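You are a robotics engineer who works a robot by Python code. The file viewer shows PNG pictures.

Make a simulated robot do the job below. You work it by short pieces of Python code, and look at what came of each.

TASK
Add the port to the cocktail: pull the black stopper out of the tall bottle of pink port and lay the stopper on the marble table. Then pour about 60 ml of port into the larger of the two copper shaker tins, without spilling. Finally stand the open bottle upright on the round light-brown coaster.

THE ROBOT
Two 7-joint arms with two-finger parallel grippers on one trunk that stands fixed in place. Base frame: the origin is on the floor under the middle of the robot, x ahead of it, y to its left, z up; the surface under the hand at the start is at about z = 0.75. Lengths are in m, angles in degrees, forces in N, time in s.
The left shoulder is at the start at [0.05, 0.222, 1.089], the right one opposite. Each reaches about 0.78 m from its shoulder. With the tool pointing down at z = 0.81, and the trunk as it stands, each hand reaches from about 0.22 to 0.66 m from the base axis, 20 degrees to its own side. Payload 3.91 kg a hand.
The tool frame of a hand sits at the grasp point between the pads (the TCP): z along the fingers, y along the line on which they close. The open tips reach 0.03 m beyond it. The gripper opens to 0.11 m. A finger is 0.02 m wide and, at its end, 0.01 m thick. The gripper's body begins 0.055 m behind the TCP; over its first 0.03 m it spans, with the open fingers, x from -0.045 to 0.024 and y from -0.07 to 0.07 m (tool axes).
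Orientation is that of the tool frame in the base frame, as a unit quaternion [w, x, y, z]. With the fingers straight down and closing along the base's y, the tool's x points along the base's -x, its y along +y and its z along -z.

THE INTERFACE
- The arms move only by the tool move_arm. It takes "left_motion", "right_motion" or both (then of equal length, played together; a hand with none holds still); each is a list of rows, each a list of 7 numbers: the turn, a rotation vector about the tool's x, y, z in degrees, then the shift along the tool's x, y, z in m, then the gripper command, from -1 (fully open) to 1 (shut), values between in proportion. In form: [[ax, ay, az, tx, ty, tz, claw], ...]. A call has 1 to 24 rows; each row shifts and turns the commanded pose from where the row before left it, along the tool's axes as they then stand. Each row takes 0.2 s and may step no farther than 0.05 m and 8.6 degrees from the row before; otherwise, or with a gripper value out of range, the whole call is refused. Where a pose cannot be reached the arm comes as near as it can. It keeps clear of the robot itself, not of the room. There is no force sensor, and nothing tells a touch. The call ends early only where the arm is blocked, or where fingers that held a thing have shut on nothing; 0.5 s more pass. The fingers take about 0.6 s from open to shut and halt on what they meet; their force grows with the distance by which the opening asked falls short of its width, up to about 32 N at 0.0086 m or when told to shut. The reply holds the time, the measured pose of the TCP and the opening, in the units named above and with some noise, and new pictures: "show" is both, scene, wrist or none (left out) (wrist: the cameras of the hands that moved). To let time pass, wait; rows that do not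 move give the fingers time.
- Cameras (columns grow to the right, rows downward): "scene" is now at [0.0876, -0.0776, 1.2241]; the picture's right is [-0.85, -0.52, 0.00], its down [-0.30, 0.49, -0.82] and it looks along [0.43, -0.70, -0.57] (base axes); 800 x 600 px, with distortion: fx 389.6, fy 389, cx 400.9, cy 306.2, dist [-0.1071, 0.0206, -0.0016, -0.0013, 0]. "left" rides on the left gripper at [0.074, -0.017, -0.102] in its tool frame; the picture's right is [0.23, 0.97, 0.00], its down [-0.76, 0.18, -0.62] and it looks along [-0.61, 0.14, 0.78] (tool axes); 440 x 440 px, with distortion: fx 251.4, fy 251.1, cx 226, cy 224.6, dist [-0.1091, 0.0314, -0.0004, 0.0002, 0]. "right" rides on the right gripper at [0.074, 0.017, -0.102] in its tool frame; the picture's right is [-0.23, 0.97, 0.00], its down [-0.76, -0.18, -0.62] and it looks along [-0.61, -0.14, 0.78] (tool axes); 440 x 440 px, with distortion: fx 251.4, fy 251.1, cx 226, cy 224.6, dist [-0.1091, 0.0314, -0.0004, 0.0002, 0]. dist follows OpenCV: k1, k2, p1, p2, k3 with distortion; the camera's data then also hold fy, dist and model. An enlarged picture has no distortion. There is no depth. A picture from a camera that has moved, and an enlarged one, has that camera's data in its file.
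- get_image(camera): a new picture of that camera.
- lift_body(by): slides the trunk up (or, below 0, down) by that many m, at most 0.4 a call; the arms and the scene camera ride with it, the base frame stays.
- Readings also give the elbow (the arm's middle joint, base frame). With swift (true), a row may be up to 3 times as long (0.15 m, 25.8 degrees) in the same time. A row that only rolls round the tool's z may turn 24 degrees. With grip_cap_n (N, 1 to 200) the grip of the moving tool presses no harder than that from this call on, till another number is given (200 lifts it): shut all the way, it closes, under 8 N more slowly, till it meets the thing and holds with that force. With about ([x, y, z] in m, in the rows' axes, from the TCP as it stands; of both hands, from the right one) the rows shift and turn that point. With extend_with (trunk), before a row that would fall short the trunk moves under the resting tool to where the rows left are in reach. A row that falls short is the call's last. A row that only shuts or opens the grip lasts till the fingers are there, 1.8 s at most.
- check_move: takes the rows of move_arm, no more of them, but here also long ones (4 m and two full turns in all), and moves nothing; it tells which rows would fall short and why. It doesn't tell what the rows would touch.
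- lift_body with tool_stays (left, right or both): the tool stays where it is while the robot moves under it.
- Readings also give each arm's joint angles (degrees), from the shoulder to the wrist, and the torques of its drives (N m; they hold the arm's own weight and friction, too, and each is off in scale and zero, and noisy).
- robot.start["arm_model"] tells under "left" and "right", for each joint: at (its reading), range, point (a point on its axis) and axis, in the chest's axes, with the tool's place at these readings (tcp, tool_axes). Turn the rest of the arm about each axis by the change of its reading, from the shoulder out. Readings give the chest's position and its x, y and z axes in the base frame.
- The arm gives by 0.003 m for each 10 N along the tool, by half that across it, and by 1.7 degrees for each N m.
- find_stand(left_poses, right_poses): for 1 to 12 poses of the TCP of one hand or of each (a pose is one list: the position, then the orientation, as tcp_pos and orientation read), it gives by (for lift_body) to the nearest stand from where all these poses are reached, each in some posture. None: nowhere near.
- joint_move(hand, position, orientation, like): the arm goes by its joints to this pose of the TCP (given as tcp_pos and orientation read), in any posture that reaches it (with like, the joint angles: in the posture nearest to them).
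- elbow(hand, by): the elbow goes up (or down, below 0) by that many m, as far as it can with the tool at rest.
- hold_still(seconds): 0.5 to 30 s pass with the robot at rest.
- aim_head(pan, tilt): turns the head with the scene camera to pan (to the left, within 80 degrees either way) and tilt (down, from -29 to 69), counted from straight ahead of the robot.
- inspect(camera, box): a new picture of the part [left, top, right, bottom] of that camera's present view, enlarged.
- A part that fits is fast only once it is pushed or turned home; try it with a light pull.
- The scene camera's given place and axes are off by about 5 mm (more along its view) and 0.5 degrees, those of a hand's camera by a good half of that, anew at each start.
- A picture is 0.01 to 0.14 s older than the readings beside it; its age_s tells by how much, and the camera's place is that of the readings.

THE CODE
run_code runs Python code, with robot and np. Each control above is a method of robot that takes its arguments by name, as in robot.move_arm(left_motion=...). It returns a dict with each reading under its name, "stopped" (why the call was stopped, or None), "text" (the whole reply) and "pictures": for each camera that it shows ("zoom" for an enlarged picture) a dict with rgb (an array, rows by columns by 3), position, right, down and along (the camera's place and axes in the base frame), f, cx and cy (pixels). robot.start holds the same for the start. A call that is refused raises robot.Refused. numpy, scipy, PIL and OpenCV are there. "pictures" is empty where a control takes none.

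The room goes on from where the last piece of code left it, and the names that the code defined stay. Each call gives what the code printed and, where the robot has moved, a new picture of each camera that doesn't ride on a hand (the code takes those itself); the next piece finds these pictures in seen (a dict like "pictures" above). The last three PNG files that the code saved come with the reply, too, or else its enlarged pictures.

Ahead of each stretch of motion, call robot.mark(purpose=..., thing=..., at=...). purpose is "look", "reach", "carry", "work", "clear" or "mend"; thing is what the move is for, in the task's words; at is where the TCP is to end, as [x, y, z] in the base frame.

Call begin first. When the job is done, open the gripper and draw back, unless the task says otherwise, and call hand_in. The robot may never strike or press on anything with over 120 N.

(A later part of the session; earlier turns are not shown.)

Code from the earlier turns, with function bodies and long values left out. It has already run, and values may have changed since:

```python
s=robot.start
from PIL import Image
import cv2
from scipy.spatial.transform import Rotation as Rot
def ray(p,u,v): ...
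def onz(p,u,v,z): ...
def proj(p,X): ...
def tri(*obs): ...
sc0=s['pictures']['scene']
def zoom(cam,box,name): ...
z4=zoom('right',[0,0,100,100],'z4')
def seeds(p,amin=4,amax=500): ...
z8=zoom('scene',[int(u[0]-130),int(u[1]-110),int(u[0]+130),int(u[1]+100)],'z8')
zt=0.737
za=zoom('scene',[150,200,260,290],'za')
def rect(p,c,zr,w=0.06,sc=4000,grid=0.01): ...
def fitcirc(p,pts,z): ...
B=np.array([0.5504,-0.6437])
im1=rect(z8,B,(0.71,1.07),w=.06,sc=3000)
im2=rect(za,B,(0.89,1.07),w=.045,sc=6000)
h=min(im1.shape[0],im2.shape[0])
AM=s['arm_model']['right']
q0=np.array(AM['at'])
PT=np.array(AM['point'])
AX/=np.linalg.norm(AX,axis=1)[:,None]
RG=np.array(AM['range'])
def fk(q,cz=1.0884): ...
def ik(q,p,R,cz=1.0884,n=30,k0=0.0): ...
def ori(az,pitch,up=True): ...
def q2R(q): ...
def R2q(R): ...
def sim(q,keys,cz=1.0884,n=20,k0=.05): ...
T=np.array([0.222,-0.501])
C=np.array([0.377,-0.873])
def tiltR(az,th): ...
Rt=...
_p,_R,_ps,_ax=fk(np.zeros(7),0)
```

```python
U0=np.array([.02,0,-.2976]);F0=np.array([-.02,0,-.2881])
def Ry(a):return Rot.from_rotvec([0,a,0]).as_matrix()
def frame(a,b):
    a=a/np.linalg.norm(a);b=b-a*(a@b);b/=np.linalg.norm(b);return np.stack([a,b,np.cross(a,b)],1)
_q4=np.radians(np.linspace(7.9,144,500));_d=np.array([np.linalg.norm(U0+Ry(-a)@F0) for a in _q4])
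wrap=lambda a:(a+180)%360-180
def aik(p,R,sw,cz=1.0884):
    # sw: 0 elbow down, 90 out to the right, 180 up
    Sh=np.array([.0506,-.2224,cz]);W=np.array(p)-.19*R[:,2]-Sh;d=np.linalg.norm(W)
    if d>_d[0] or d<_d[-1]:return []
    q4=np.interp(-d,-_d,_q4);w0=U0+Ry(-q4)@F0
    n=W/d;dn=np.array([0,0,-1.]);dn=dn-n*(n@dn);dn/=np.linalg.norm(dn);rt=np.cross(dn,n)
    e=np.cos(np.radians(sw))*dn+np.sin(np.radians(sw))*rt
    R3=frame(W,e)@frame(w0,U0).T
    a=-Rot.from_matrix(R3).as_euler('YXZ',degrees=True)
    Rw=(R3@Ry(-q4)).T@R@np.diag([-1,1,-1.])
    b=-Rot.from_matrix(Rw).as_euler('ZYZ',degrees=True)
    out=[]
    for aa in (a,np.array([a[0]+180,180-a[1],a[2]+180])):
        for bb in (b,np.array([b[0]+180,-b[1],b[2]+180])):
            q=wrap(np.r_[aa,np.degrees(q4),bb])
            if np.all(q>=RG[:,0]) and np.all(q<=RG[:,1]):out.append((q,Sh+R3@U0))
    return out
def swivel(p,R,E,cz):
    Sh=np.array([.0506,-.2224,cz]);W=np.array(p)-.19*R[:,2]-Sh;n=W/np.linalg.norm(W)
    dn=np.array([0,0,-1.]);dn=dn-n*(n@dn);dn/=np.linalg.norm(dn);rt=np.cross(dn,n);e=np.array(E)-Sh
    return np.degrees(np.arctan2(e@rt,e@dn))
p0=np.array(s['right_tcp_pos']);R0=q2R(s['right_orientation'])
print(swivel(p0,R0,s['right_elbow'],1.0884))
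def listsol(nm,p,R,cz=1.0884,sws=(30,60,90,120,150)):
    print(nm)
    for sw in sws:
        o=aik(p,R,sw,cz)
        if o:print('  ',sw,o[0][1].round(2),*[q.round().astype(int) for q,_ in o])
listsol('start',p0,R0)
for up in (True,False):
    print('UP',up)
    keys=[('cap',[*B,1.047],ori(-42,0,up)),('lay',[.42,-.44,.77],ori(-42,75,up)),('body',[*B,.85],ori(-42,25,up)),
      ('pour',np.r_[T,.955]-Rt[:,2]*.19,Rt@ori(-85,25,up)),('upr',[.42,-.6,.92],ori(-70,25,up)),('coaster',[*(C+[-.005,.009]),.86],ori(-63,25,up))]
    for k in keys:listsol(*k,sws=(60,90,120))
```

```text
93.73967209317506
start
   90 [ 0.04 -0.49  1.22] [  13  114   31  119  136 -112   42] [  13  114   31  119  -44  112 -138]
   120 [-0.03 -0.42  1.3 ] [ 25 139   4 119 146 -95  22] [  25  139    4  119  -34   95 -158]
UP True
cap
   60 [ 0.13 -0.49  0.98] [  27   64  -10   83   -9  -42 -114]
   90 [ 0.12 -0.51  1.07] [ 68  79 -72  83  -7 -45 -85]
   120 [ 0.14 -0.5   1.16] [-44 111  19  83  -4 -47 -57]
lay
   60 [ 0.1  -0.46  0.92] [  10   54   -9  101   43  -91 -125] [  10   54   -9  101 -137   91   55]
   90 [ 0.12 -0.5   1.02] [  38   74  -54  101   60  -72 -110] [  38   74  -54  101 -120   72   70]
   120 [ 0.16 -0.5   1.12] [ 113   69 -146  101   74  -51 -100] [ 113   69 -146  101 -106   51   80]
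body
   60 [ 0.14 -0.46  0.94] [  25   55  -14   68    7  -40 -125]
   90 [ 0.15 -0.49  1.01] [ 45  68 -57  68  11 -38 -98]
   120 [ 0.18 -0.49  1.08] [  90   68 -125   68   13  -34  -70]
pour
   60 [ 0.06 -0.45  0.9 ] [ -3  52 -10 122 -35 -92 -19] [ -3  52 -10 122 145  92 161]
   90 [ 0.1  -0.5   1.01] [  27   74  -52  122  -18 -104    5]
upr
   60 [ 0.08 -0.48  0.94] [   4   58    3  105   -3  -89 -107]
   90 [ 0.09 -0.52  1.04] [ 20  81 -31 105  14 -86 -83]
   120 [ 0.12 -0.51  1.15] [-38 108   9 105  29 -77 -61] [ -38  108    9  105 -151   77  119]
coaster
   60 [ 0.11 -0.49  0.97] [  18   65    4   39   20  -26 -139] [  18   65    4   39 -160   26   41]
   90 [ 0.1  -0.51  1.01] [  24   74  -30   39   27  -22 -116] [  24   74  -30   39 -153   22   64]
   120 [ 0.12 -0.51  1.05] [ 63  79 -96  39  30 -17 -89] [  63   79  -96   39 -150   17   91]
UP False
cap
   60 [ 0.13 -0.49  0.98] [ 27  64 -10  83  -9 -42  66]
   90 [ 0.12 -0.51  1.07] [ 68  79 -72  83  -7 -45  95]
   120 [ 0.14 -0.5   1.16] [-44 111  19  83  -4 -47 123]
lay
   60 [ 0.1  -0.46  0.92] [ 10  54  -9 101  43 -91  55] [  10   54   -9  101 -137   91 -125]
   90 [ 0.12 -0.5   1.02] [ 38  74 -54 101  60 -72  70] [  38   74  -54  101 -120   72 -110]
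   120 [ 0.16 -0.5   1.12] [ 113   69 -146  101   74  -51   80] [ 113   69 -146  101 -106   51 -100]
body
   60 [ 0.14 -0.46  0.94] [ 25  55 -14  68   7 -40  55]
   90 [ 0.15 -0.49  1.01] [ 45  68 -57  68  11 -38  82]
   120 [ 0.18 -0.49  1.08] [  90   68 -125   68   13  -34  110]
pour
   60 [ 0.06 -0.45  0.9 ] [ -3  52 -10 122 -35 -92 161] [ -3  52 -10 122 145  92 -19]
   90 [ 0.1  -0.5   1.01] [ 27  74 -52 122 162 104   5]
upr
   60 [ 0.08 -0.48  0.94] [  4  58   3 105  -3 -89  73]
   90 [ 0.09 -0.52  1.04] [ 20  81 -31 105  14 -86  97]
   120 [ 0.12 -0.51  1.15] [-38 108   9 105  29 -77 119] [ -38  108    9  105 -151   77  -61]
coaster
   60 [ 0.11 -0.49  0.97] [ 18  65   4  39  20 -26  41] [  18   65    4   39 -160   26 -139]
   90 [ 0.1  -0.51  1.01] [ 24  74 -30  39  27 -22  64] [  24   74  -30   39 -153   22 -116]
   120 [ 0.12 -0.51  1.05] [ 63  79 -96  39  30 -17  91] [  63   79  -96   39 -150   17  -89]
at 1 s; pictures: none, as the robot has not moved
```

```python
def ortho(p,xr,yr,z,sc=1500):
    xs=np.arange(xr[1],xr[0],-1/sc);ys=np.arange(yr[0],yr[1],1/sc)
    Xg,Yg=np.meshgrid(xs,ys)
    uv=proj(p,np.stack([Xg.ravel(),Yg.ravel(),np.full(Xg.size,z)],1)).reshape(*Xg.shape,2).astype(np.float32)
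    im=cv2.remap(p['rgb'],uv[...,0],uv[...,1],cv2.INTER_CUBIC).copy()
    for x in np.arange(xr[0],xr[1],.1):
        for y in np.arange(yr[0],yr[1],.1):
            c=(int((xr[1]-x)*sc),int((y-yr[0])*sc));cv2.drawMarker(im,c,(0,0,255),0,8);cv2.putText(im,'%.2f,%.2f'%(x,y),(c[0]+3,c[1]-3),0,.35,(0,0,255),1)
    return im
Image.fromarray(ortho(sc0,(0.1,.8),(-1.0,-.25),zt,1200)).save('ortho.png')
def cyl_d(X,c,r,ztop):
    dr=np.linalg.norm(X[:,:2]-c,axis=1)-r;dz=X[:,2]-ztop
    return np.where((dr<0)&(dz<0),np.maximum(dr,dz),np.hypot(np.maximum(dr,0),np.maximum(dz,0)))
def clear(q,cz):
    p,R,ps,ax=fk(q,cz);t=np.linspace(0,1,15)[:,None]
    X=np.vstack([ps[1]+(ps[3]-ps[1])*t,ps[3]+(ps[5]-ps[3])*t,ps[5]+(p-.07*R[:,2]-ps[5])*t])
    rr=np.r_[np.full(15,.06),np.linspace(.06,.045,15),np.linspace(.045,.07,15)]
    return min((cyl_d(X,T,.048,.915)-rr).min(),(cyl_d(X,np.array([.046,-.588]),.045,.87)-rr).min())
def sim2(q,keys,cz,n=16,k0=0):
    p,R=fk(q,cz)[:2]
    for nm,p1,R1 in keys:
        rv=Rot.from_matrix(R.T@R1).as_rotvec();em=0;cm=9
        for t in np.linspace(0,1,n+1)[1:]:
            q,e=ik(q,p+(np.array(p1)-p)*t,R@Rot.from_rotvec(rv*t).as_matrix(),cz,k0=k0);em=max(em,e);cm=min(cm,clear(q,cz))
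        f=fk(q,cz);print('  ',nm,np.round(q),'err %.4f'%em,'elb',f[2][3].round(2),'sw %.0f'%swivel(f[0],f[1],f[2][3],cz),'clr %.3f'%cm)
        p,R=np.array(p1),R1
    return q
Rc=ori(-42,0);pre=np.r_[B,1.055]-.10*Rc[:,2]
keys=[('cap',np.r_[B,1.047]-.016*Rc[:,2],Rc),('lay',[.50,-.46,.77],ori(-42,75)),('body',[*B,.85],ori(-45,25)),
      ('pour',np.r_[T,.955]-Rt[:,2]*.19,Rt@ori(-70,25)),('upr',[.42,-.6,.92],ori(-65,25)),('coaster',[*(C+[-.005,.009]),.86],ori(-63,25))]
for cz in (1.0884,1.13):
  for sw in (80,95,110,130):
    o=[q for q,_ in aik(pre,Rc,sw,cz) if q[5]<0]
    if o: print(cz,sw,o[0].round());sim2(o[0],keys,cz)
```

```text
1.0884 80 [-15.  78.  17. 111.  -7. -59. -96.]
   cap [  25.   70.  -14.   88.   -8.  -46. -105.] err 0.0000 elb [ 0.11 -0.5   1.  ] sw 69 clr 0.036
   lay [  35.   51.  -28.   78.   45.  -85. -131.] err 0.0000 elb [ 0.18 -0.45  0.94] sw 60 clr -0.032
   body [  29.   58.  -24.   68.    6.  -43. -115.] err 0.0000 elb [ 0.15 -0.47  0.95] sw 67 clr -0.030
   pour [ -9.  23.   7. 117. -65. -61. -32.] err 0.0000 elb [ 0.03 -0.34  0.82] sw 30 clr -0.056
   upr [  -2.   61.    7.  107.    1.  -84. -107.] err 0.0000 elb [ 0.07 -0.48  0.95] sw 64 clr -0.015
   coaster [  18.   67.   -2.   39.   22.  -25. -134.] err 0.0000 elb [ 0.11 -0.5   0.98] sw 67 clr -0.001
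1.0884 95 [ 69.  93. -76. 111.  -6. -61. -82.]
   cap [ 70.  82. -75.  88.  -7. -48. -83.] err 0.0000 elb [ 0.11 -0.51  1.07] sw 92 clr 0.092
   lay [  65.   63.  -80.   78.   68.  -68. -119.] err 0.0000 elb [ 0.19 -0.48  1.03] sw 93 clr 0.037
   body [ 61.  69. -80.  68.  12. -40. -88.] err 0.0000 elb [ 0.16 -0.49  1.03] sw 100 clr 0.018
   pour [  39.   75.  -74.  117.  -31. -107.    6.] err 0.0000 elb [ 0.12 -0.5   1.02] sw 99 clr -0.012
   upr [ 51.  88. -67. 107.  17. -79. -79.] err 0.0000 elb [ 0.08 -0.52  1.08] sw 99 clr 0.005
   coaster [ 48.  79. -73.  39.  30. -18. -97.] err 0.0000 elb [ 0.11 -0.51  1.04] sw 111 clr 0.036
1.0884 110 [  0. 103. -17. 111.  -4. -62. -68.]
   cap [-38. 110.  14.  88.  -4. -50. -58.] err 0.0000 elb [ 0.13 -0.5   1.16] sw 119 clr 0.106
   lay [ -66.  135.   17.   78.  109.  -35. -118.] err 0.0139 elb [ 0.25 -0.43  1.16] sw 145 clr 0.119
   body [-66. 132.   5.  68.  16. -31. -32.] err 0.0388 elb [ 0.24 -0.44  1.15] sw 157 clr 0.085
   pour [ -66.  131.   11.  117.    9. -115.   49.] err 0.0135 elb [ 0.24 -0.44  1.15] sw 145 clr 0.019
   upr [-42. 147. -22. 107.  36. -50. -21.] err 0.0000 elb [ 0.23 -0.39  1.26] sw 173 clr 0.032
   coaster [-66. 112.   0.  42.   7. -11. -20.] err 0.0907 elb [ 0.16 -0.5   1.12] sw 157 clr 0.046
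1.0884 130 [-13. 119. -16. 111.  -2. -63. -49.]
   cap [-35. 119.   2.  88.  -3. -50. -45.] err 0.0000 elb [ 0.15 -0.48  1.2 ] sw 133 clr 0.115
   lay [ -66.  137.   13.   78.  114.  -32. -120.] err 0.0029 elb [ 0.26 -0.42  1.16] sw 150 clr 0.128
   body [-66. 132.   5.  68.  16. -31. -31.] err 0.0386 elb [ 0.24 -0.44  1.15] sw 157 clr 0.087
   pour [ -66.  131.   11.  117.    9. -115.   49.] err 0.0133 elb [ 0.24 -0.44  1.15] sw 145 clr 0.019
   upr [-42. 147. -22. 107.  36. -50. -21.] err 0.0000 elb [ 0.23 -0.39  1.26] sw 173 clr 0.032
   coaster [-66. 112.   0.  42.   7. -11. -20.] err 0.0907 elb [ 0.16 -0.5   1.12] sw 157 clr 0.046
1.13 80 [-13.  75.  10. 109. -14. -58. -92.]
   cap [ 20.  67. -13.  86. -16. -44. -99.] err 0.0000 elb [ 0.11 -0.49  1.02] sw 69 clr 0.055
   lay [  32.   48.  -28.   73.   43.  -80. -132.] err 0.0000 elb [ 0.18 -0.44  0.97] sw 60 clr -0.006
   body [  27.   54.  -23.   62.   -0.  -38. -112.] err 0.0000 elb [ 0.15 -0.46  0.98] sw 65 clr -0.012
   pour [-10.  16.   9. 111. -74. -54. -25.] err 0.0000 elb [ 0.02 -0.31  0.85] sw 23 clr -0.045
   upr [  -2.   53.    7.  104.   -7.  -79. -109.] err 0.0000 elb [ 0.06 -0.46  0.95] sw 58 clr -0.002
   coaster [  25.   62.   -5.   29.   18.  -18. -135.] err 0.0000 elb [ 0.13 -0.48  1.01] sw 62 clr 0.005
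1.13 95 [-33.  86.  20. 109. -13. -61. -78.]
   cap [-50. 109.  21.  86.  -9. -52. -52.] err 0.0000 elb [ 0.14 -0.5   1.18] sw 122 clr 0.106
   lay [ -66.  143.    8.   75.  124.  -24. -123.] err 0.0738 elb [ 0.28 -0.4   1.21] sw 157 clr 0.126
   body [-66. 136.   0.  66.  11. -32. -17.] err 0.1214 elb [ 0.26 -0.43  1.2 ] sw 163 clr 0.134
   pour [ -66.  147.    2.  112.   26. -111.   69.] err 0.1018 elb [ 0.29 -0.38  1.21] sw 163 clr 0.062
   upr [-51. 147. -20. 104.  34. -51. -14.] err 0.0608 elb [ 0.25 -0.39  1.27] sw 177 clr 0.032
   coaster [-66. 113.   2.  40.  -8. -14.   2.] err 0.1807 elb [ 0.16 -0.5   1.16] sw 156 clr 0.046
1.13 110 [-10.  99. -11. 109. -11. -63. -64.]
   cap [-48. 111.  16.  86.  -9. -53. -49.] err 0.0000 elb [ 0.15 -0.5   1.19] sw 125 clr 0.111
   lay [ -66.  143.    8.   75.  124.  -24. -124.] err 0.0737 elb [ 0.28 -0.4   1.21] sw 157 clr 0.128
   body [-66. 136.   0.  66.  11. -32. -17.] err 0.1214 elb [ 0.26 -0.43  1.2 ] sw 163 clr 0.134
   pour [ -66.  147.    2.  112.   26. -111.   69.] err 0.1018 elb [ 0.29 -0.38  1.21] sw 163 clr 0.062
   upr [-51. 147. -20. 104.  34. -51. -14.] err 0.0608 elb [ 0.25 -0.39  1.27] sw 177 clr 0.032
   coaster [-66. 113.   2.  40.  -8. -14.   2.] err 0.1807 elb [ 0.16 -0.5   1.16] sw 156 clr 0.046
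1.13 130 [-22. 115. -12. 109.  -7. -66. -46.]
   cap [-45. 118.   5.  86.  -7. -53. -40.] err 0.0000 elb [ 0.17 -0.48  1.22] sw 135 clr 0.115
   lay [ -66.  143.    8.   75.  125.  -24. -124.] err 0.0729 elb [ 0.28 -0.4   1.21] sw 158 clr 0.131
   body [-66. 136.   0.  66.  11. -32. -17.] err 0.1214 elb [ 0.26 -0.43  1.2 ] sw 163 clr 0.134
   pour [ -66.  147.    2.  112.   26. -111.   69.] err 0.1018 elb [ 0.29 -0.38  1.21] sw 163 clr 0.062
   upr [-51. 147. -20. 104.  34. -51. -14.] err 0.0608 elb [ 0.25 -0.39  1.27] sw 177 clr 0.032
   coaster [-66. 113.   2.  40.  -8. -14.   2.] err 0.1807 elb [ 0.16 -0.5   1.16] sw 156 clr 0.046
at 1 s; pictures: ortho.png
```

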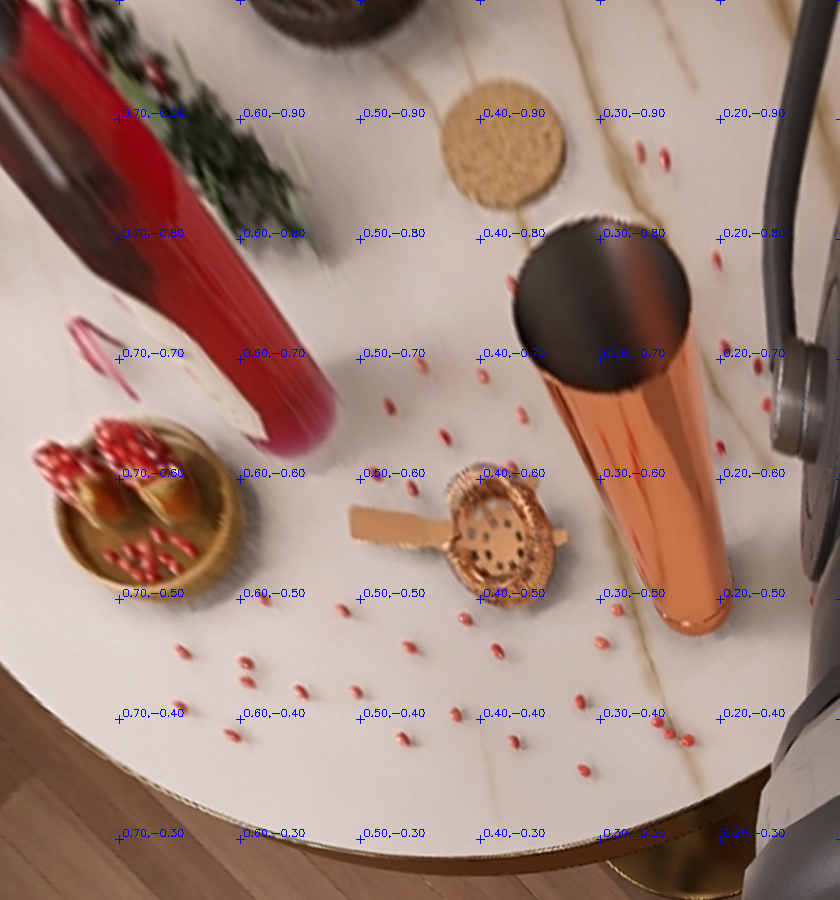

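```python
def row(p,R,p1,R1,g):
    return [*np.degrees(Rot.from_matrix(R.T@R1).as_rotvec()),*(R.T@(np.array(p1)-p)),g]
r=robot.check_move(right_motion=[[float(x) for x in row(p0,R0,pre,Rc,-1)]]);print(r['text']);print(r.keys())
r=robot.check_move(right_motion=[[0,0,0,-.1,0,.1,-1]]);print(r['text'])
def pose(p,R):return [float(x) for x in [*p,*R2q(R)]]
r=robot.find_stand(right_poses=[pose(k[1],k[2]) for k in keys]);print(r['text'])
for cz in (1.14,1.18):
  for sw in (70,80,85,90):
    o=[q for q,_ in aik(pre,Rc,sw,cz) if q[5]<0]
    if o: print(cz,sw,o[0].round());sim2(o[0],keys,cz)
```

```text
right hand would fall short: row 1 (row 1: joint 6, 7 at its end (1 is at the shoulder); short by 0.268 m and 113.0 degrees; another posture of the arm reaches the last pose; with extend_with the robot looks for a place from which the rows are in reach)
dict_keys(['stopped', 'text', 'right hand would fall short', 'pictures'])
every row is in reach
by: -0.1
1.14 70 [  -9.   66.   11.  109.  -16.  -55. -100.]
   cap [  17.   62.   -7.   85.  -18.  -42. -103.] err 0.0000 elb [ 0.11 -0.48  1.01] sw 63 clr 0.046
   lay [  30.   45.  -25.   72.   40.  -80. -134.] err 0.0000 elb [ 0.17 -0.43  0.96] sw 56 clr -0.004
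   body [  26.   51.  -19.   61.   -2.  -37. -114.] err 0.0000 elb [ 0.15 -0.45  0.97] sw 61 clr -0.012
   pour [ -8.   8.  15. 109. -80. -45. -25.] err 0.0000 elb [ 0.03 -0.27  0.85] sw 12 clr -0.044
   upr [  -1.   45.   12.  103.  -12.  -77. -115.] err 0.0000 elb [ 0.07 -0.44  0.93] sw 48 clr -0.002
   coaster [  28.   59.   -1.   25.   16.  -15. -141.] err 0.0000 elb [ 0.14 -0.48  1.02] sw 55 clr -0.005
1.14 80 [-13.  74.   8. 109. -16. -58. -91.]
   cap [ 19.  66. -12.  85. -18. -43. -98.] err 0.0000 elb [ 0.11 -0.49  1.03] sw 69 clr 0.059
   lay [  32.   47.  -29.   72.   42.  -79. -132.] err 0.0000 elb [ 0.18 -0.44  0.97] sw 60 clr -0.000
   body [  27.   53.  -23.   61.   -2.  -37. -111.] err 0.0000 elb [ 0.15 -0.45  0.98] sw 65 clr -0.009
   pour [-10.  15.   9. 109. -76. -53. -23.] err 0.0000 elb [ 0.02 -0.3   0.85] sw 22 clr -0.041
   upr [  -3.   51.    8.  103.   -8.  -78. -109.] err 0.0000 elb [ 0.06 -0.46  0.96] sw 56 clr 0.001
   coaster [  28.   61.   -7.   25.   17.  -15. -136.] err 0.0000 elb [ 0.14 -0.48  1.02] sw 61 clr 0.007
1.14 85 [-15.  78.   8. 109. -16. -59. -86.]
   cap [ 19.  67. -14.  85. -18. -44. -96.] err 0.0000 elb [ 0.11 -0.49  1.03] sw 71 clr 0.064
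   lay [  32.   48.  -30.   72.   43.  -78. -131.] err 0.0000 elb [ 0.18 -0.44  0.97] sw 61 clr 0.002
   body [  28.   53.  -25.   61.   -2.  -37. -110.] err 0.0000 elb [ 0.15 -0.46  0.98] sw 66 clr -0.007
   pour [-10.  18.   7. 109. -75. -56. -22.] err 0.0000 elb [ 0.02 -0.32  0.86] sw 26 clr -0.041
   upr [  -3.   54.    6.  103.   -7.  -78. -107.] err 0.0000 elb [ 0.06 -0.46  0.96] sw 59 clr 0.002
   coaster [  28.   61.   -9.   25.   18.  -15. -135.] err 0.0000 elb [ 0.14 -0.48  1.02] sw 63 clr 0.011
1.14 90 [-18.  82.   8. 109. -15. -60. -81.]
   cap [ 20.  68. -16.  85. -17. -44. -95.] err 0.0000 elb [ 0.11 -0.5   1.04] sw 72 clr 0.067
   lay [  33.   49.  -31.   72.   44.  -78. -131.] err 0.0000 elb [ 0.18 -0.44  0.98] sw 62 clr 0.003
   body [  28.   54.  -26.   61.   -1.  -37. -109.] err 0.0000 elb [ 0.15 -0.46  0.99] sw 67 clr -0.006
   pour [-10.  20.   6. 109. -74. -58. -21.] err 0.0000 elb [ 0.02 -0.33  0.86] sw 29 clr -0.040
   upr [  -3.   55.    5.  103.   -6.  -78. -105.] err 0.0000 elb [ 0.06 -0.47  0.97] sw 62 clr 0.002
   coaster [  28.   61.  -11.   25.   18.  -15. -134.] err 0.0000 elb [ 0.14 -0.48  1.02] sw 64 clr 0.013
1.18 70 [ -9.  63.   7. 106. -24. -53. -95.]
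   cap [ 15.  59.  -7.  82. -26. -39. -98.] err 0.0000 elb [ 0.11 -0.48  1.03] sw 63 clr 0.064
   lay [  30.   43.  -26.   66.   38.  -74. -135.] err 0.0000 elb [ 0.18 -0.42  0.99] sw 56 clr 0.021
   body [  27.   46.  -20.   52.  -10.  -31. -110.] err 0.0000 elb [ 0.16 -0.43  1.  ] sw 59 clr 0.004
   pour [ -9.   7.  14. 102. -88. -46. -14.] err 0.0000 elb [ 0.03 -0.27  0.89] sw 13 clr -0.028
   upr [  -2.   40.   11.   99.  -17.  -71. -114.] err 0.0000 elb [ 0.06 -0.42  0.96] sw 45 clr 0.013
   coaster [  31.   52.   30.   18.    1.  -10. -161.] err 0.0137 elb [ 0.16 -0.46  1.04] sw 21 clr 0.009
1.18 80 [-11.  70.   2. 106. -23. -56. -86.]
   cap [ 16.  62. -13.  82. -25. -41. -92.] err 0.0000 elb [ 0.11 -0.48  1.05] sw 68 clr 0.076
   lay [  31.   44.  -30.   66.   41.  -73. -133.] err 0.0000 elb [ 0.18 -0.42  1.  ] sw 60 clr 0.025
   body [  28.   48.  -24.   52.   -9.  -31. -106.] err 0.0000 elb [ 0.16 -0.44  1.01] sw 63 clr 0.007
   pour [-10.  14.   8. 102. -84. -52. -13.] err 0.0000 elb [ 0.02 -0.3   0.89] sw 22 clr -0.027
   upr [  -3.   46.    7.   99.  -14.  -73. -108.] err 0.0000 elb [ 0.06 -0.44  0.97] sw 53 clr 0.014
   coaster [  39.   56.   -6.    7.   10.   -4. -141.] err 0.0115 elb [ 0.17 -0.47  1.06] sw -130 clr 0.015
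1.18 85 [-11.  74.  -1. 106. -23. -58. -82.]
   cap [ 17.  64. -15.  82. -25. -42. -90.] err 0.0000 elb [ 0.11 -0.49  1.05] sw 70 clr 0.081
   lay [  32.   45.  -32.   66.   42.  -72. -133.] err 0.0000 elb [ 0.18 -0.43  1.  ] sw 62 clr 0.026
   body [  29.   49.  -26.   52.   -9.  -31. -105.] err 0.0000 elb [ 0.16 -0.44  1.01] sw 65 clr 0.009
   pour [-10.  17.   6. 102. -82. -55. -13.] err 0.0000 elb [ 0.02 -0.31  0.9 ] sw 25 clr -0.028
   upr [  -3.   48.    5.   99.  -13.  -73. -105.] err 0.0000 elb [ 0.06 -0.45  0.98] sw 56 clr 0.015
   coaster [  41.   54.   22.    5.    7.   -4. -166.] err 0.0133 elb [ 0.17 -0.47  1.07] sw -159 clr 0.017
1.18 90 [-10.  78.  -5. 106. -22. -60. -77.]
   cap [ 18.  65. -17.  82. -25. -42. -89.] err 0.0000 elb [ 0.11 -0.49  1.06] sw 72 clr 0.085
   lay [  32.   46.  -33.   66.   43.  -71. -132.] err 0.0000 elb [ 0.18 -0.43  1.01] sw 63 clr 0.028
   body [  29.   49.  -27.   52.   -9.  -32. -104.] err 0.0000 elb [ 0.16 -0.44  1.01] sw 66 clr 0.010
   pour [-11.  19.   4. 102. -80. -57. -12.] err 0.0000 elb [ 0.02 -0.32  0.9 ] sw 28 clr -0.027
   upr [  -4.   51.    3.   99.  -12.  -74. -103.] err 0.0000 elb [ 0.06 -0.45  0.99] sw 59 clr 0.015
   coaster [  44.   55.   -9.    2.   16.   -2. -148.] err 0.0101 elb [ 0.18 -0.47  1.07] sw -131 clr 0.019
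at 1 s; pictures: scene
```

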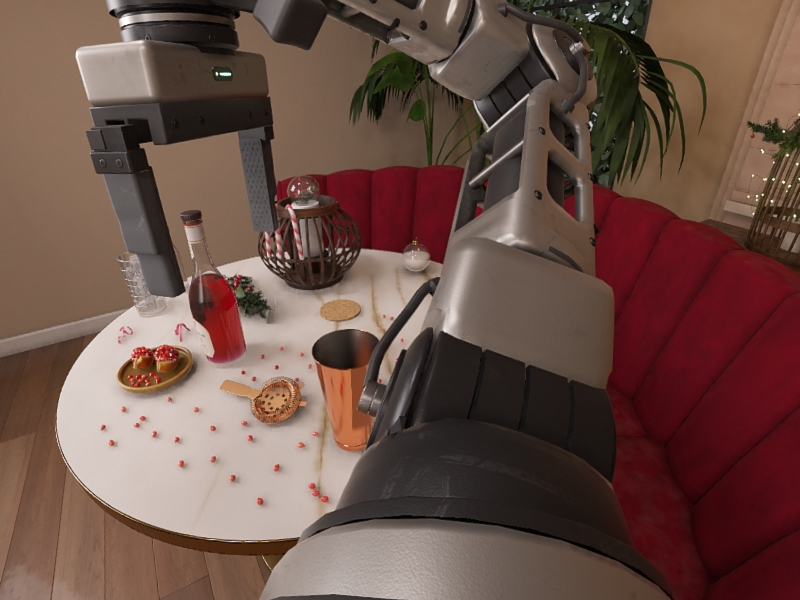

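```python
def armpts(q,cz):
    p,R,ps,ax=fk(q,cz);t=np.linspace(0,1,12)[:,None]
    X=np.vstack([ps[1]+(ps[3]-ps[1])*t,ps[3]+(ps[5]-ps[3])*t,ps[5]+(p-.09*R[:,2]-ps[5])*t,[p+R@[.07,.017,-.115]],[p+R@[0,.045,-.085]],[p+R@[0,-.045,-.085]]])
    rr=np.r_[np.full(12,.056),np.linspace(.056,.04,12),np.full(12,.042),.03,.035,.035]
    return X,rr
def clear(q,cz):
    X,rr=armpts(q,cz)
    return min((cyl_d(X,T,.048,.915)-rr).min(),(cyl_d(X,np.array([.046,-.588]),.045,.87)-rr).min())
def vis(q,cz,P):
    X,rr=armpts(q,cz);c=np.array([.0596,-.0914,cz+.1436]);d=(P-c);L=np.linalg.norm(d);d/=L
    t=np.clip((X-c)@d,0,L);return (np.linalg.norm(X-c-t[:,None]*d,axis=1)-rr).min()
for cz in (1.14,1.22):
  for phi in (-150,-165,180,165,135,110):
    for dpsi in ((70,90,110) if phi not in (135,110) else (-70,-90,-110)):
        Rt=tiltR(phi,80);R=Rt@ori(phi+dpsi,25);p=np.r_[T,.96]-Rt[:,2]*.195-.012*R[:,2]
        st=''
        for sw in (10,30,50,70,90):
            o=[q for q,_ in aik(p,R,sw,cz) if q[5]<0]
            if o:
                q=o[0];st+=' |%d j56 %4d %4d c%3d v%4d%4d'%(sw,q[4],q[5],1000*clear(q,cz),1000*vis(q,cz,np.r_[T,.93]),1000*vis(q,cz,np.r_[T,.96]-Rt[:,2]*.12))
            else: st+=' |'+' '*32
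        print(cz,'%4d %4d'%(phi,dpsi),st)
```

```text
1.14 -150   70  |10 j56  -18  -64 c 52 v  12  12 |30 j56  -19  -70 c 52 v  12  12 |50 j56  -18  -77 c 52 v  12  12 |70 j56  -15  -82 c 51 v  -1  12 |90 j56  -10  -87 c 51 v -33   5
1.14 -150   90  |10 j56  -39  -34 c 36 v  12  20 |30 j56  -47  -47 c 36 v  12  20 |50 j56  -49  -61 c 36 v  12  20 |70 j56  -46  -75 c 36 v  12  20 |90 j56  -41  -88 c 36 v   5  20
1.14 -150  110  |10 j56 -107  -15 c 23 v  12  35 |30 j56  -91  -32 c 23 v  12  35 |50 j56  -83  -50 c 23 v  12  35 |70 j56  -75  -67 c 23 v  12  35 |90 j56  -67  -84 c 23 v  12  35
1.14 -165   70  |10 j56  -32  -72 c 52 v  12   9 |30 j56  -27  -81 c 52 v  12  10 |50 j56  -20  -89 c 51 v  12  10 |70 j56  -11  -94 c 51 v -24   3 |90 j56   -1  -96 c 51 v -23 -19
1.14 -165   90  |10 j56  -53  -49 c 36 v  12  35 |30 j56  -51  -63 c 36 v  12  35 |50 j56  -46  -77 c 36 v  12  35 |70 j56  -39  -89 c 36 v  12  35 |90 j56  -29  -99 c 36 v -31  29
1.14 -165  110  |10 j56  -92  -32 c 23 v  12  45 |30 j56  -82  -49 c 23 v  12  45 |50 j56  -74  -66 c 23 v  12  45 |70 j56  -65  -82 c 23 v  12  45 |90 j56  -54  -96 c 21 v   5  45
1.14  180   70  |10 j56  -41  -79 c 52 v  12  10 |30 j56  -32  -89 c 51 v  12  10 |50 j56  -21  -97 c 28 v   4  10 |70 j56   -8 -102 c 38 v -42 -10 |90 j56    5 -102 c 51 v  -1 -39
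1.14  180   90  |10 j56  -61  -60 c 36 v  12  33 |30 j56  -54  -75 c 36 v  12  33 |50 j56  -45  -88 c 36 v  12  33 |70 j56  -33  -99 c 19 v  -7  33 |90 j56  -19 -106 c 36 v -41   6
1.14  180  110  |10 j56  -90  -46 c 23 v  12  44 |30 j56  -79  -62 c 23 v  12  44 |50 j56  -69  -78 c 23 v  12  44 |70 j56  -57  -92 c 16 v  12  44 |90 j56  -44 -104 c  4 v -20  44
1.14  165   70  |10 j56  -48  -84 c 51 v  12  18 |30 j56  -36  -95 c 35 v  12  18 |50 j56  -22 -103 c  9 v -10  12 |70 j56   -5 -107 c 34 v -32 -21 |90 j56   10 -107 c 51 v   6 -38
1.14  165   90  |10 j56  -67  -70 c 36 v  12  36 |30 j56  -56  -84 c 36 v  12  36 |50 j56  -44  -96 c 14 v  12  36 |70 j56  -29 -105 c  6 v -25  23 |90 j56  -12 -111 c 35 v -22 -11
1.14  165  110  |10 j56  -91  -58 c 23 v  12  42 |30 j56  -78  -73 c 23 v  12  42 |50 j56  -66  -87 c 22 v  12  42 |70 j56  -52 -100 c -7 v   8  42 |90 j56  -35 -110 c -3 v -41  29
1.14  135  -70  |10 j56   78  -96 c 23 v  12  34 |30 j56   95  -86 c 51 v  12  34 |50 j56  113  -76 c 68 v  12  34 |70 j56  132  -67 c 69 v  12  34 |90 j56  153  -60 c 69 v  12  34
1.14  135  -90  |10 j56   95  -92 c 18 v  12  34 |30 j56  113  -83 c 24 v  12  34 |50 j56  131  -75 c 36 v  12  34 |70 j56  151  -69 c 50 v  12  34 |                                
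1.14  135 -110  |10 j56  112  -88 c  1 v  12  34 |30 j56  130  -81 c -6 v  12  34 |50 j56  150  -76 c -4 v  12  34 |                                 |                                
1.14  110  -70  |10 j56   73  -84 c 31 v  12  25 |30 j56   88  -71 c 40 v  12  25 |50 j56  103  -58 c 62 v  12  25 |70 j56  122  -46 c 69 v  12  25 |90 j56  148  -37 c 69 v  12  25
1.14  110  -90  |10 j56   91  -75 c  1 v  12  25 |30 j56  107  -63 c  8 v  12  25 |50 j56  127  -52 c 24 v  12  25 |70 j56  151  -44 c 35 v  12  25 |                                
1.14  110 -110  |10 j56  111  -69 c-35 v  12  25 |30 j56  130  -59 c-30 v  12  25 |50 j56  153  -52 c-25 v  12  25 |                                 |90 j56 -155  -51 c-18 v  12  25
1.22 -150   70  |10 j56  -26  -47 c 52 v   3  18 |30 j56  -30  -56 c 52 v   3  18 |50 j56  -31  -65 c 52 v   3  18 |70 j56  -28  -74 c 51 v   3  18 |90 j56  -23  -82 c 51 v -29  15
1.22 -150   90  |10 j56  -65  -24 c 36 v   3  24 |30 j56  -66  -40 c 36 v   3  24 |50 j56  -63  -56 c 36 v   3  24 |70 j56  -57  -71 c 36 v   3  24 |90 j56  -49  -85 c 36 v   3  24
1.22 -150  110  |10 j56 -142  -25 c 23 v   3  36 |30 j56 -114  -38 c 23 v   3  36 |50 j56  -97  -53 c 23 v   3  36 |70 j56  -85  -69 c 23 v   3  36 |90 j56  -74  -85 c 23 v   3  36
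1.22 -165   70  |10 j56  -38  -58 c 52 v   3  18 |30 j56  -35  -69 c 52 v   3  18 |50 j56  -29  -78 c 51 v   3  18 |70 j56  -22  -86 c 51 v -23  12 |90 j56  -12  -91 c 51 v -26 -10
1.22 -165   90  |10 j56  -69  -42 c 36 v   3  37 |30 j56  -64  -57 c 36 v   3  37 |50 j56  -56  -71 c 36 v   3  37 |70 j56  -47  -85 c 36 v   3  37 |90 j56  -36  -96 c 36 v -29  32
1.22 -165  110  |10 j56 -115  -37 c 23 v   3  37 |30 j56  -97  -51 c 23 v   3  37 |50 j56  -84  -67 c 23 v   3  37 |70 j56  -72  -82 c 23 v   3  37 |90 j56  -59  -96 c 23 v   0  37
1.22  180   70  |10 j56  -46  -68 c 52 v   3  18 |30 j56  -38  -79 c 51 v   3  18 |50 j56  -28  -88 c 51 v  -1  18 |70 j56  -16  -94 c 51 v -42  -4 |90 j56   -3  -97 c 51 v  -1 -33
1.22  180   90  |10 j56  -72  -55 c 36 v   3  35 |30 j56  -62  -69 c 36 v   3  35 |50 j56  -52  -82 c 36 v   3  35 |70 j56  -39  -94 c 36 v -14  35 |90 j56  -25 -102 c 36 v -36   7
1.22  180  110  |10 j56 -105  -49 c 23 v   3  35 |30 j56  -90  -63 c 23 v   3  35 |50 j56  -76  -77 c 23 v   3  35 |70 j56  -62  -91 c 23 v   3  35 |90 j56  -47 -102 c 23 v -29  35
1.22  165   70  |10 j56  -51  -76 c 51 v   3  23 |30 j56  -40  -87 c 51 v   3  23 |50 j56  -26  -95 c 51 v -20  12 |70 j56  -11 -100 c 51 v -28 -19 |90 j56    4 -101 c 51 v   2 -40
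1.22  165   90  |10 j56  -74  -66 c 36 v   3  33 |30 j56  -62  -79 c 36 v   3  33 |50 j56  -48  -91 c 36 v   3  33 |70 j56  -33 -100 c 36 v -37  22 |90 j56  -16 -106 c 36 v -18 -13
1.22  165  110  |10 j56 -101  -61 c 23 v   3  33 |30 j56  -85  -73 c 23 v   3  33 |50 j56  -70  -86 c 23 v   3  33 |70 j56  -55  -97 c 19 v  -5  33 |90 j56  -37 -107 c 23 v -40  24
1.22  135  -70  |10 j56   76  -92 c 59 v   3  24 |30 j56   95  -84 c 69 v   3  24 |50 j56  113  -75 c 69 v   3  24 |70 j56  133  -68 c 69 v   3  24 |90 j56  154  -63 c 69 v   3  24
1.22  135  -90  |10 j56   94  -92 c 45 v   3  24 |30 j56  113  -86 c 54 v   3  24 |50 j56  132  -81 c 54 v   3  24 |70 j56  152  -78 c 54 v   3  24 |                                
1.22  135 -110  |                                 |                                 |                                 |                                 |                                
1.22  110  -70  |10 j56   74  -79 c 69 v   3  14 |30 j56   90  -68 c 69 v   3  14 |50 j56  107  -56 c 69 v   3  14 |70 j56  127  -46 c 69 v   3  14 |90 j56  153  -38 c 69 v   3  14
1.22  110  -90  |10 j56   94  -75 c 32 v   3  14 |30 j56  112  -65 c 34 v   3  14 |50 j56  132  -56 c 37 v   3  14 |70 j56  156  -50 c 40 v   3  14 |                                
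1.22  110 -110  |10 j56  116  -75 c-20 v   3  14 |30 j56  135  -68 c-20 v   3  14 |50 j56  157  -63 c-18 v   3  14 |                                 |90 j56 -158  -63 c-13 v   3  14
at 1 s; pictures: none, as the robot has not moved
```

```python
cz=1.14
Rc=ori(-60,0);pre=np.r_[B,1.075]-.11*Rc[:,2]
for sw in (70,80,90):
    qq=[q for q,_ in aik(pre,Rc,sw,cz) if q[5]<0][0];print(sw,qq.round())
qpre=[q for q,_ in aik(pre,Rc,80,cz) if q[5]<0][0]
a=fk(q0,cz)[0]
for t in np.linspace(0,1,11):
    q=q0+(qpre-q0)*t;f=fk(q,cz);d=pre-a;u=np.clip((f[0]-a)@d/(d@d),0,1)
    print(f[0].round(3),f[1][:,2].round(2),'off %.3f'%np.linalg.norm(f[0]-a-u*d),'bottle %.3f'%cyl_d(f[0][None],B,.017,1.047)[0],'clr %.3f'%clear(q,cz))
Rt=tiltR(-165,80);Rp=Rt@ori(-80,25)
keys=[('cap',np.r_[B,1.047]-.016*Rc[:,2],Rc),('lay',[.536,-.462,.77],ori(-75,75)),('body',np.r_[B,.85]-.012*ori(-75,25)[:,2],ori(-75,25)),
      ('pour',np.r_[T,.96]-Rt[:,2]*.195-.012*Rp[:,2],Rp),('upr',[.42,-.62,.98],ori(-75,25)),('over',[*(C+[-.005,.009]),.92],ori(-63,25)),('coaster',[*(C+[-.005,.009]),.86],ori(-63,25))]
sim2(qpre,keys,cz)
for nm,p,R in keys:
    print(nm,[(sw,int(1000*clear(o[0],cz)),int(o[0][5])) for sw in (0,20,40,60,80,100) for o in [[q for q,_ in aik(p,R,sw,cz) if q[5]<0]] if o])
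zf1=zoom('right',[70,180,190,300],'zf1');zf2=zoom('right',[290,140,410,260],'zf2')
```

```text
70 [  30.   65.  -28.  104.  -19.  -85. -100.]
80 [ 43.  71. -46. 104. -14. -87. -92.]
90 [ 66.  75. -74. 104.  -8. -89. -84.]
[ 0.243 -0.323  1.203] [ 0.  0. -1.] off 0.000 bottle 0.455 clr 0.291
[ 0.293 -0.29   1.198] [ 0.19  0.35 -0.92] off 0.057 bottle 0.447 clr 0.282
[ 0.344 -0.27   1.215] [ 0.38  0.61 -0.7 ] off 0.110 bottle 0.443 clr 0.270
[ 0.395 -0.271  1.243] [ 0.56  0.72 -0.4 ] off 0.155 bottle 0.434 clr 0.256
[ 0.442 -0.296  1.27 ] [ 0.73  0.68 -0.09] off 0.188 bottle 0.412 clr 0.238
[ 0.483 -0.341  1.283] [0.85 0.5  0.17] off 0.204 bottle 0.376 clr 0.218
[ 0.514 -0.399  1.275] [0.92 0.21 0.32] off 0.201 bottle 0.325 clr 0.193
[ 0.533 -0.456  1.245] [ 0.93 -0.11  0.35] off 0.174 bottle 0.261 clr 0.167
[ 0.536 -0.505  1.195] [ 0.86 -0.43  0.28] off 0.127 bottle 0.192 clr 0.143
[ 0.523 -0.537  1.135] [ 0.71 -0.68  0.14] off 0.066 bottle 0.128 clr 0.120
[ 0.495 -0.548  1.075] [ 0.5  -0.87 -0.  ] off 0.000 bottle 0.097 clr 0.101
   cap [ 46.  65. -47.  80. -17. -68. -90.] err 0.0000 elb [ 0.16 -0.49  1.06] sw 77 clr 0.085
   lay [  46.   38.  -36.   52.   36.  -82. -104.] err 0.0000 elb [ 0.24 -0.4   0.98] sw 55 clr 0.029
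   body [ 50.  45. -50.  47.  -4. -66. -87.] err 0.0000 elb [ 0.23 -0.42  1.01] sw 71 clr 0.032
   pour [  4.  66. -35. 125. -27. -96.   3.] err 0.0000 elb [ 0.08 -0.49  1.01] sw 81 clr 0.023
   upr [ 24.  79. -31. 100.  14. -89. -86.] err 0.0000 elb [ 0.09 -0.51  1.09] sw 86 clr 0.037
   over [  26.   76.  -35.   41.   29.  -22. -114.] err 0.0000 elb [ 0.1  -0.51  1.07] sw 94 clr 0.089
   coaster [  32.   66.  -36.   25.   22.  -13. -115.] err 0.0000 elb [ 0.14 -0.49  1.04] sw 87 clr 0.039
cap [(0, 56, -40), (20, 16, -49), (40, 5, -57), (60, 39, -63), (80, 91, -68), (100, 126, -70)]
lay [(0, 94, -87), (20, 60, -87), (40, 36, -85), (60, 37, -81), (80, 60, -74), (100, 91, -66)]
body [(0, 65, -52), (20, 40, -58), (40, 23, -63), (60, 26, -65), (80, 44, -66), (100, 68, -65)]
pour [(0, 40, -48), (20, 40, -61), (40, 40, -74), (60, 40, -85), (80, 40, -95), (100, 40, -102)]
upr [(0, 46, -74), (20, 11, -82), (40, 8, -88), (60, 44, -90), (80, 95, -89), (100, 105, -85)]
over [(20, 26, -30), (40, 41, -29), (60, 59, -27), (80, 78, -24), (100, 93, -21)]
coaster [(20, 13, -17), (40, 19, -16), (60, 27, -15), (80, 36, -13), (100, 44, -12)]
zf1 (440, 440, 3) {'position': array([ 0.1688, -0.3053,  1.2548]), 'right': array([ 0.2274,  0.9738, -0.0005]), 'down': array([ 0.7616, -0.1775,  0.6234]), 'along': array([ 0.6069, -0.1422, -0.7819]), 'f': 864.1, 'cx': 563.8, 'cy': 163.5, 'age_s': 0.12}
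zf2 (440, 440, 3) {'position': array([ 0.1688, -0.3053,  1.2548]), 'right': array([ 0.2274,  0.9738, -0.0005]), 'down': array([ 0.7616, -0.1775,  0.6234]), 'along': array([ 0.6069, -0.1422, -0.7819]), 'f': 839.2, 'cx': -215.4, 'cy': 307.8, 'age_s': 0.12}
at 1 s; pictures: zf1.png, zf2.png
```

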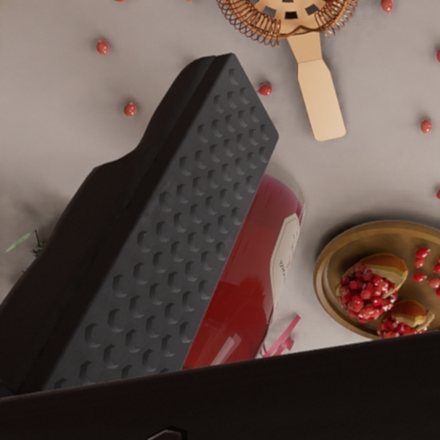

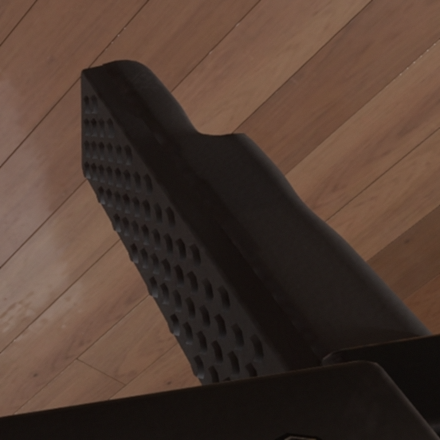

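```python
def dev(pre,Rc,sw):
    qp=[q for q,_ in aik(pre,Rc,sw,cz) if q[5]<0][0];a=fk(q0,cz)[0];d=pre-a;m=0
    for t in np.linspace(0,1,21):
        f=fk(q0+(qp-q0)*t,cz)[0];u=np.clip((f-a)@d/(d@d),0,1);m=max(m,np.linalg.norm(f-a-u*d))
    return m,qp
for az in (-52,-48,-44,-40):
    Rpre=ori(az,0);pre=np.r_[B,1.08]-.11*ori(-55,0)[:,2];m,qpre=dev(pre,Rpre,85);print(az,m,qpre.round())
    if m<.188:break
def show(r):
    global last
    last=r
    print('t',r['t'],'stop',r['stopped'],'p',r['right_tcp_pos'],'q',r['right_orientation'],'open',r['right_opening'],'\n j',r['right_joint angles'],'tq',r['right_joint torques'],'elb',r['right_elbow'],'cz',r['chest position'][2],
      'sw %.0f clr %.3f'%(swivel(r['right_tcp_pos'],q2R(r['right_orientation']),r['right_elbow'],r['chest position'][2]),clear(r['right_joint angles'],r['chest position'][2])))
robot.mark(purpose='reach',thing='black stopper',at=[float(x) for x in np.r_[B,1.047]-.016*Rc[:,2]])
r=robot.lift_body(by=0.052);show(r)
r=robot.joint_move(hand='right',position=[float(x) for x in pre],orientation=[float(x) for x in R2q(Rpre)],like=[float(x) for x in qpre]);show(r);print(r['text'])
def wrist(name):
    r=robot.get_image(camera='right');p=r['pictures']['right'];Image.fromarray(p['rgb']).resize((880,880),Image.BICUBIC).save(name+'.png');return p
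w1=wrist('w1');r1=r
```

```text
-52 0.20116546001460978 [ 33.  79. -38. 109. -11. -78. -89.]
-48 0.20241172747166214 [ 21.  80. -27. 110. -11. -72. -89.]
-44 0.20434916311038767 [  8.  80. -13. 111. -11. -67. -89.]
-40 0.2060614996889567 [ -6.  80.   1. 111. -11. -61. -89.]
t 2.5 stop None p [0.2426, -0.3221, 1.2024] q [0.001, 0.0, 1.0, 0.0] open 0.1099 
 j [15.8, 117.2, 25.9, 118.9, -43.6, 109.2, -140.2] tq [2.3, 9.31, 4.54, -1.89, 0.07, 0.12, -0.07] elb [0.0301, -0.4833, 1.2853] cz 1.1409 sw 94 clr 0.292
t 6.9 stop None p [0.4858, -0.5537, 1.0791] q [0.239, 0.665, -0.242, 0.665] open 0.1099 
 j [-6.3, 82.8, -0.5, 111.2, -11.1, -61.0, -85.6] tq [4.73, 14.01, 8.54, 2.63, -0.67, -0.13, -0.03] elb [0.0666, -0.5178, 1.1019] cz 1.1417 sw 88 clr 0.127
t: 6.9
left_tcp_pos: [0.341, -0.0023, 1.2955]
left_orientation: [0.0, -0.001, 1.0, 0.0]
left_opening: 0.1101
left_joint angles: [134.6, 7.2, -81.7, 69.2, 130.2, -115.1, 74.8]
left_joint torques: [8.22, 3.4, 4.94, -1.5, -0.07, -0.13, -0.05]
left_elbow: [0.2573, 0.2414, 1.3514]
right_tcp_pos: [0.4858, -0.5537, 1.0791]
right_orientation: [0.239, 0.665, -0.242, 0.665]
right_opening: 0.1099
right_joint angles: [-6.3, 82.8, -0.5, 111.2, -11.1, -61.0, -85.6]
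right_joint torques: [4.73, 14.01, 8.54, 2.63, -0.67, -0.13, -0.03]
right_elbow: [0.0666, -0.5178, 1.1019]
trunk travel left (down, up): [-0.383, 0.1]
chest position: [-0.0005, -0.0006, 1.1417]
chest axes: [[1.0, 0.0, 0.0], [0.0, 1.0, 0.0], [0.0, 0.0, 1.0]]
head pan, tilt: [-77.9, 30.1]
at 7 s; pictures: scene, w1.png
```

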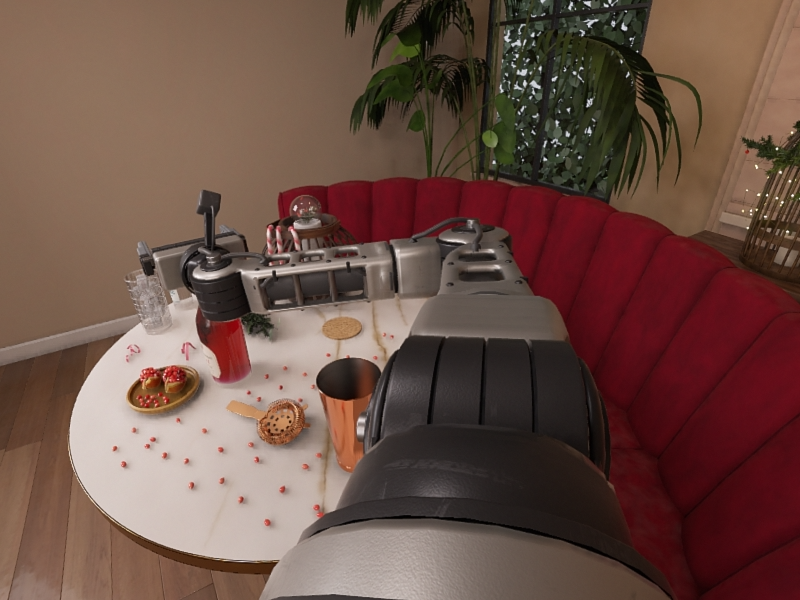

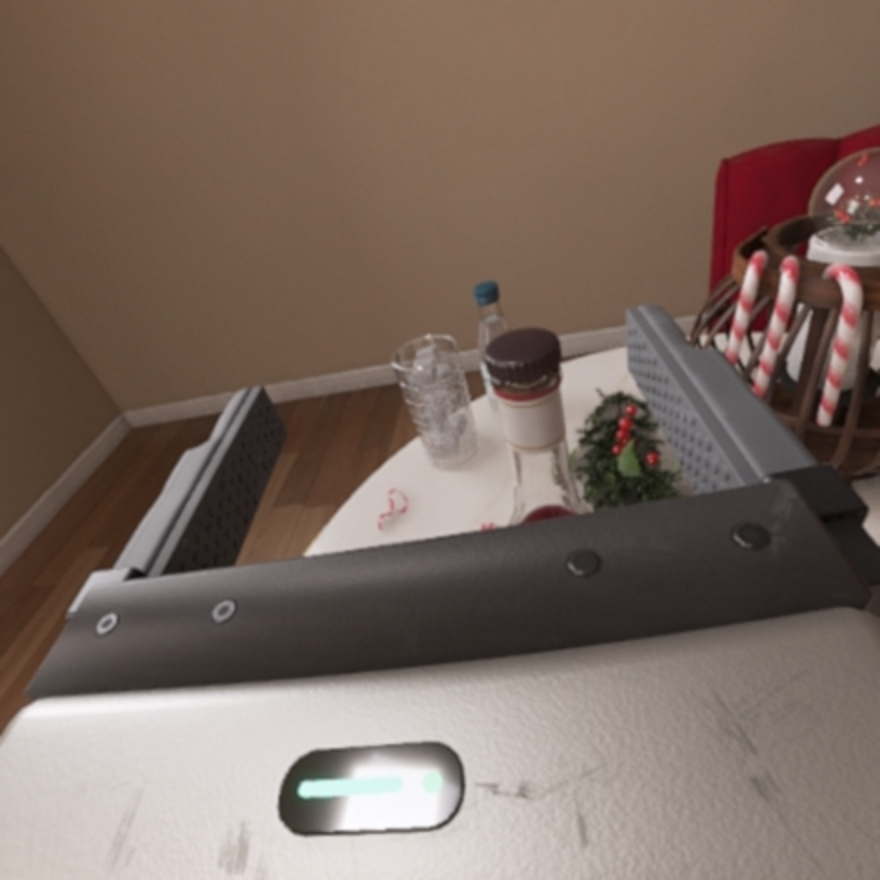

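```python
zc1=zoom('right',[222,150,302,230],'zc1')
Image.fromarray(zc1['rgb']).resize((880,880),Image.BICUBIC).save('zc1.png')
zf2b=zoom('right',[290,135,370,215],'zf2');Image.fromarray(zf2b['rgb']).resize((880,880),Image.BICUBIC).save('zf2.png')
zf1b=zoom('right',[90,180,170,260],'zf1');Image.fromarray(np.clip(zf1b['rgb']*1.6,0,255).astype(np.uint8)).resize((880,880),Image.BICUBIC).save('zf1.png')
sc2=seen['scene']
print(proj(zc1,[[*B,1.046],[*B,1.037]])*2)
```

```text
zc1 (440, 440, 3) {'position': array([ 0.3964, -0.5021,  1.1524]), 'right': array([-0.623 , -0.7474, -0.2309]), 'down': array([-0.3637,  0.5381, -0.7604]), 'along': array([ 0.6926, -0.3898, -0.6071]), 'f': 1355.9, 'cx': 22.0, 'cy': 410.5, 'age_s': 0.122}
zf2 (440, 440, 3) {'position': array([ 0.3964, -0.5021,  1.1524]), 'right': array([-0.623 , -0.7474, -0.2309]), 'down': array([-0.3637,  0.5381, -0.7604]), 'along': array([ 0.6926, -0.3898, -0.6071]), 'f': 1279.0, 'cx': -327.8, 'cy': 483.6, 'age_s': 0.122}
zf1 (440, 440, 3) {'position': array([ 0.3964, -0.5021,  1.1524]), 'right': array([-0.623 , -0.7474, -0.2309]), 'down': array([-0.3637,  0.5381, -0.7604]), 'along': array([ 0.6926, -0.3898, -0.6071]), 'f': 1309.2, 'cx': 733.2, 'cy': 244.5, 'age_s': 0.122}
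[[456.6363 206.6943]
 [471.214  301.1899]]
at 7 s; pictures: zc1.png, zf2.png, zf1.png
```

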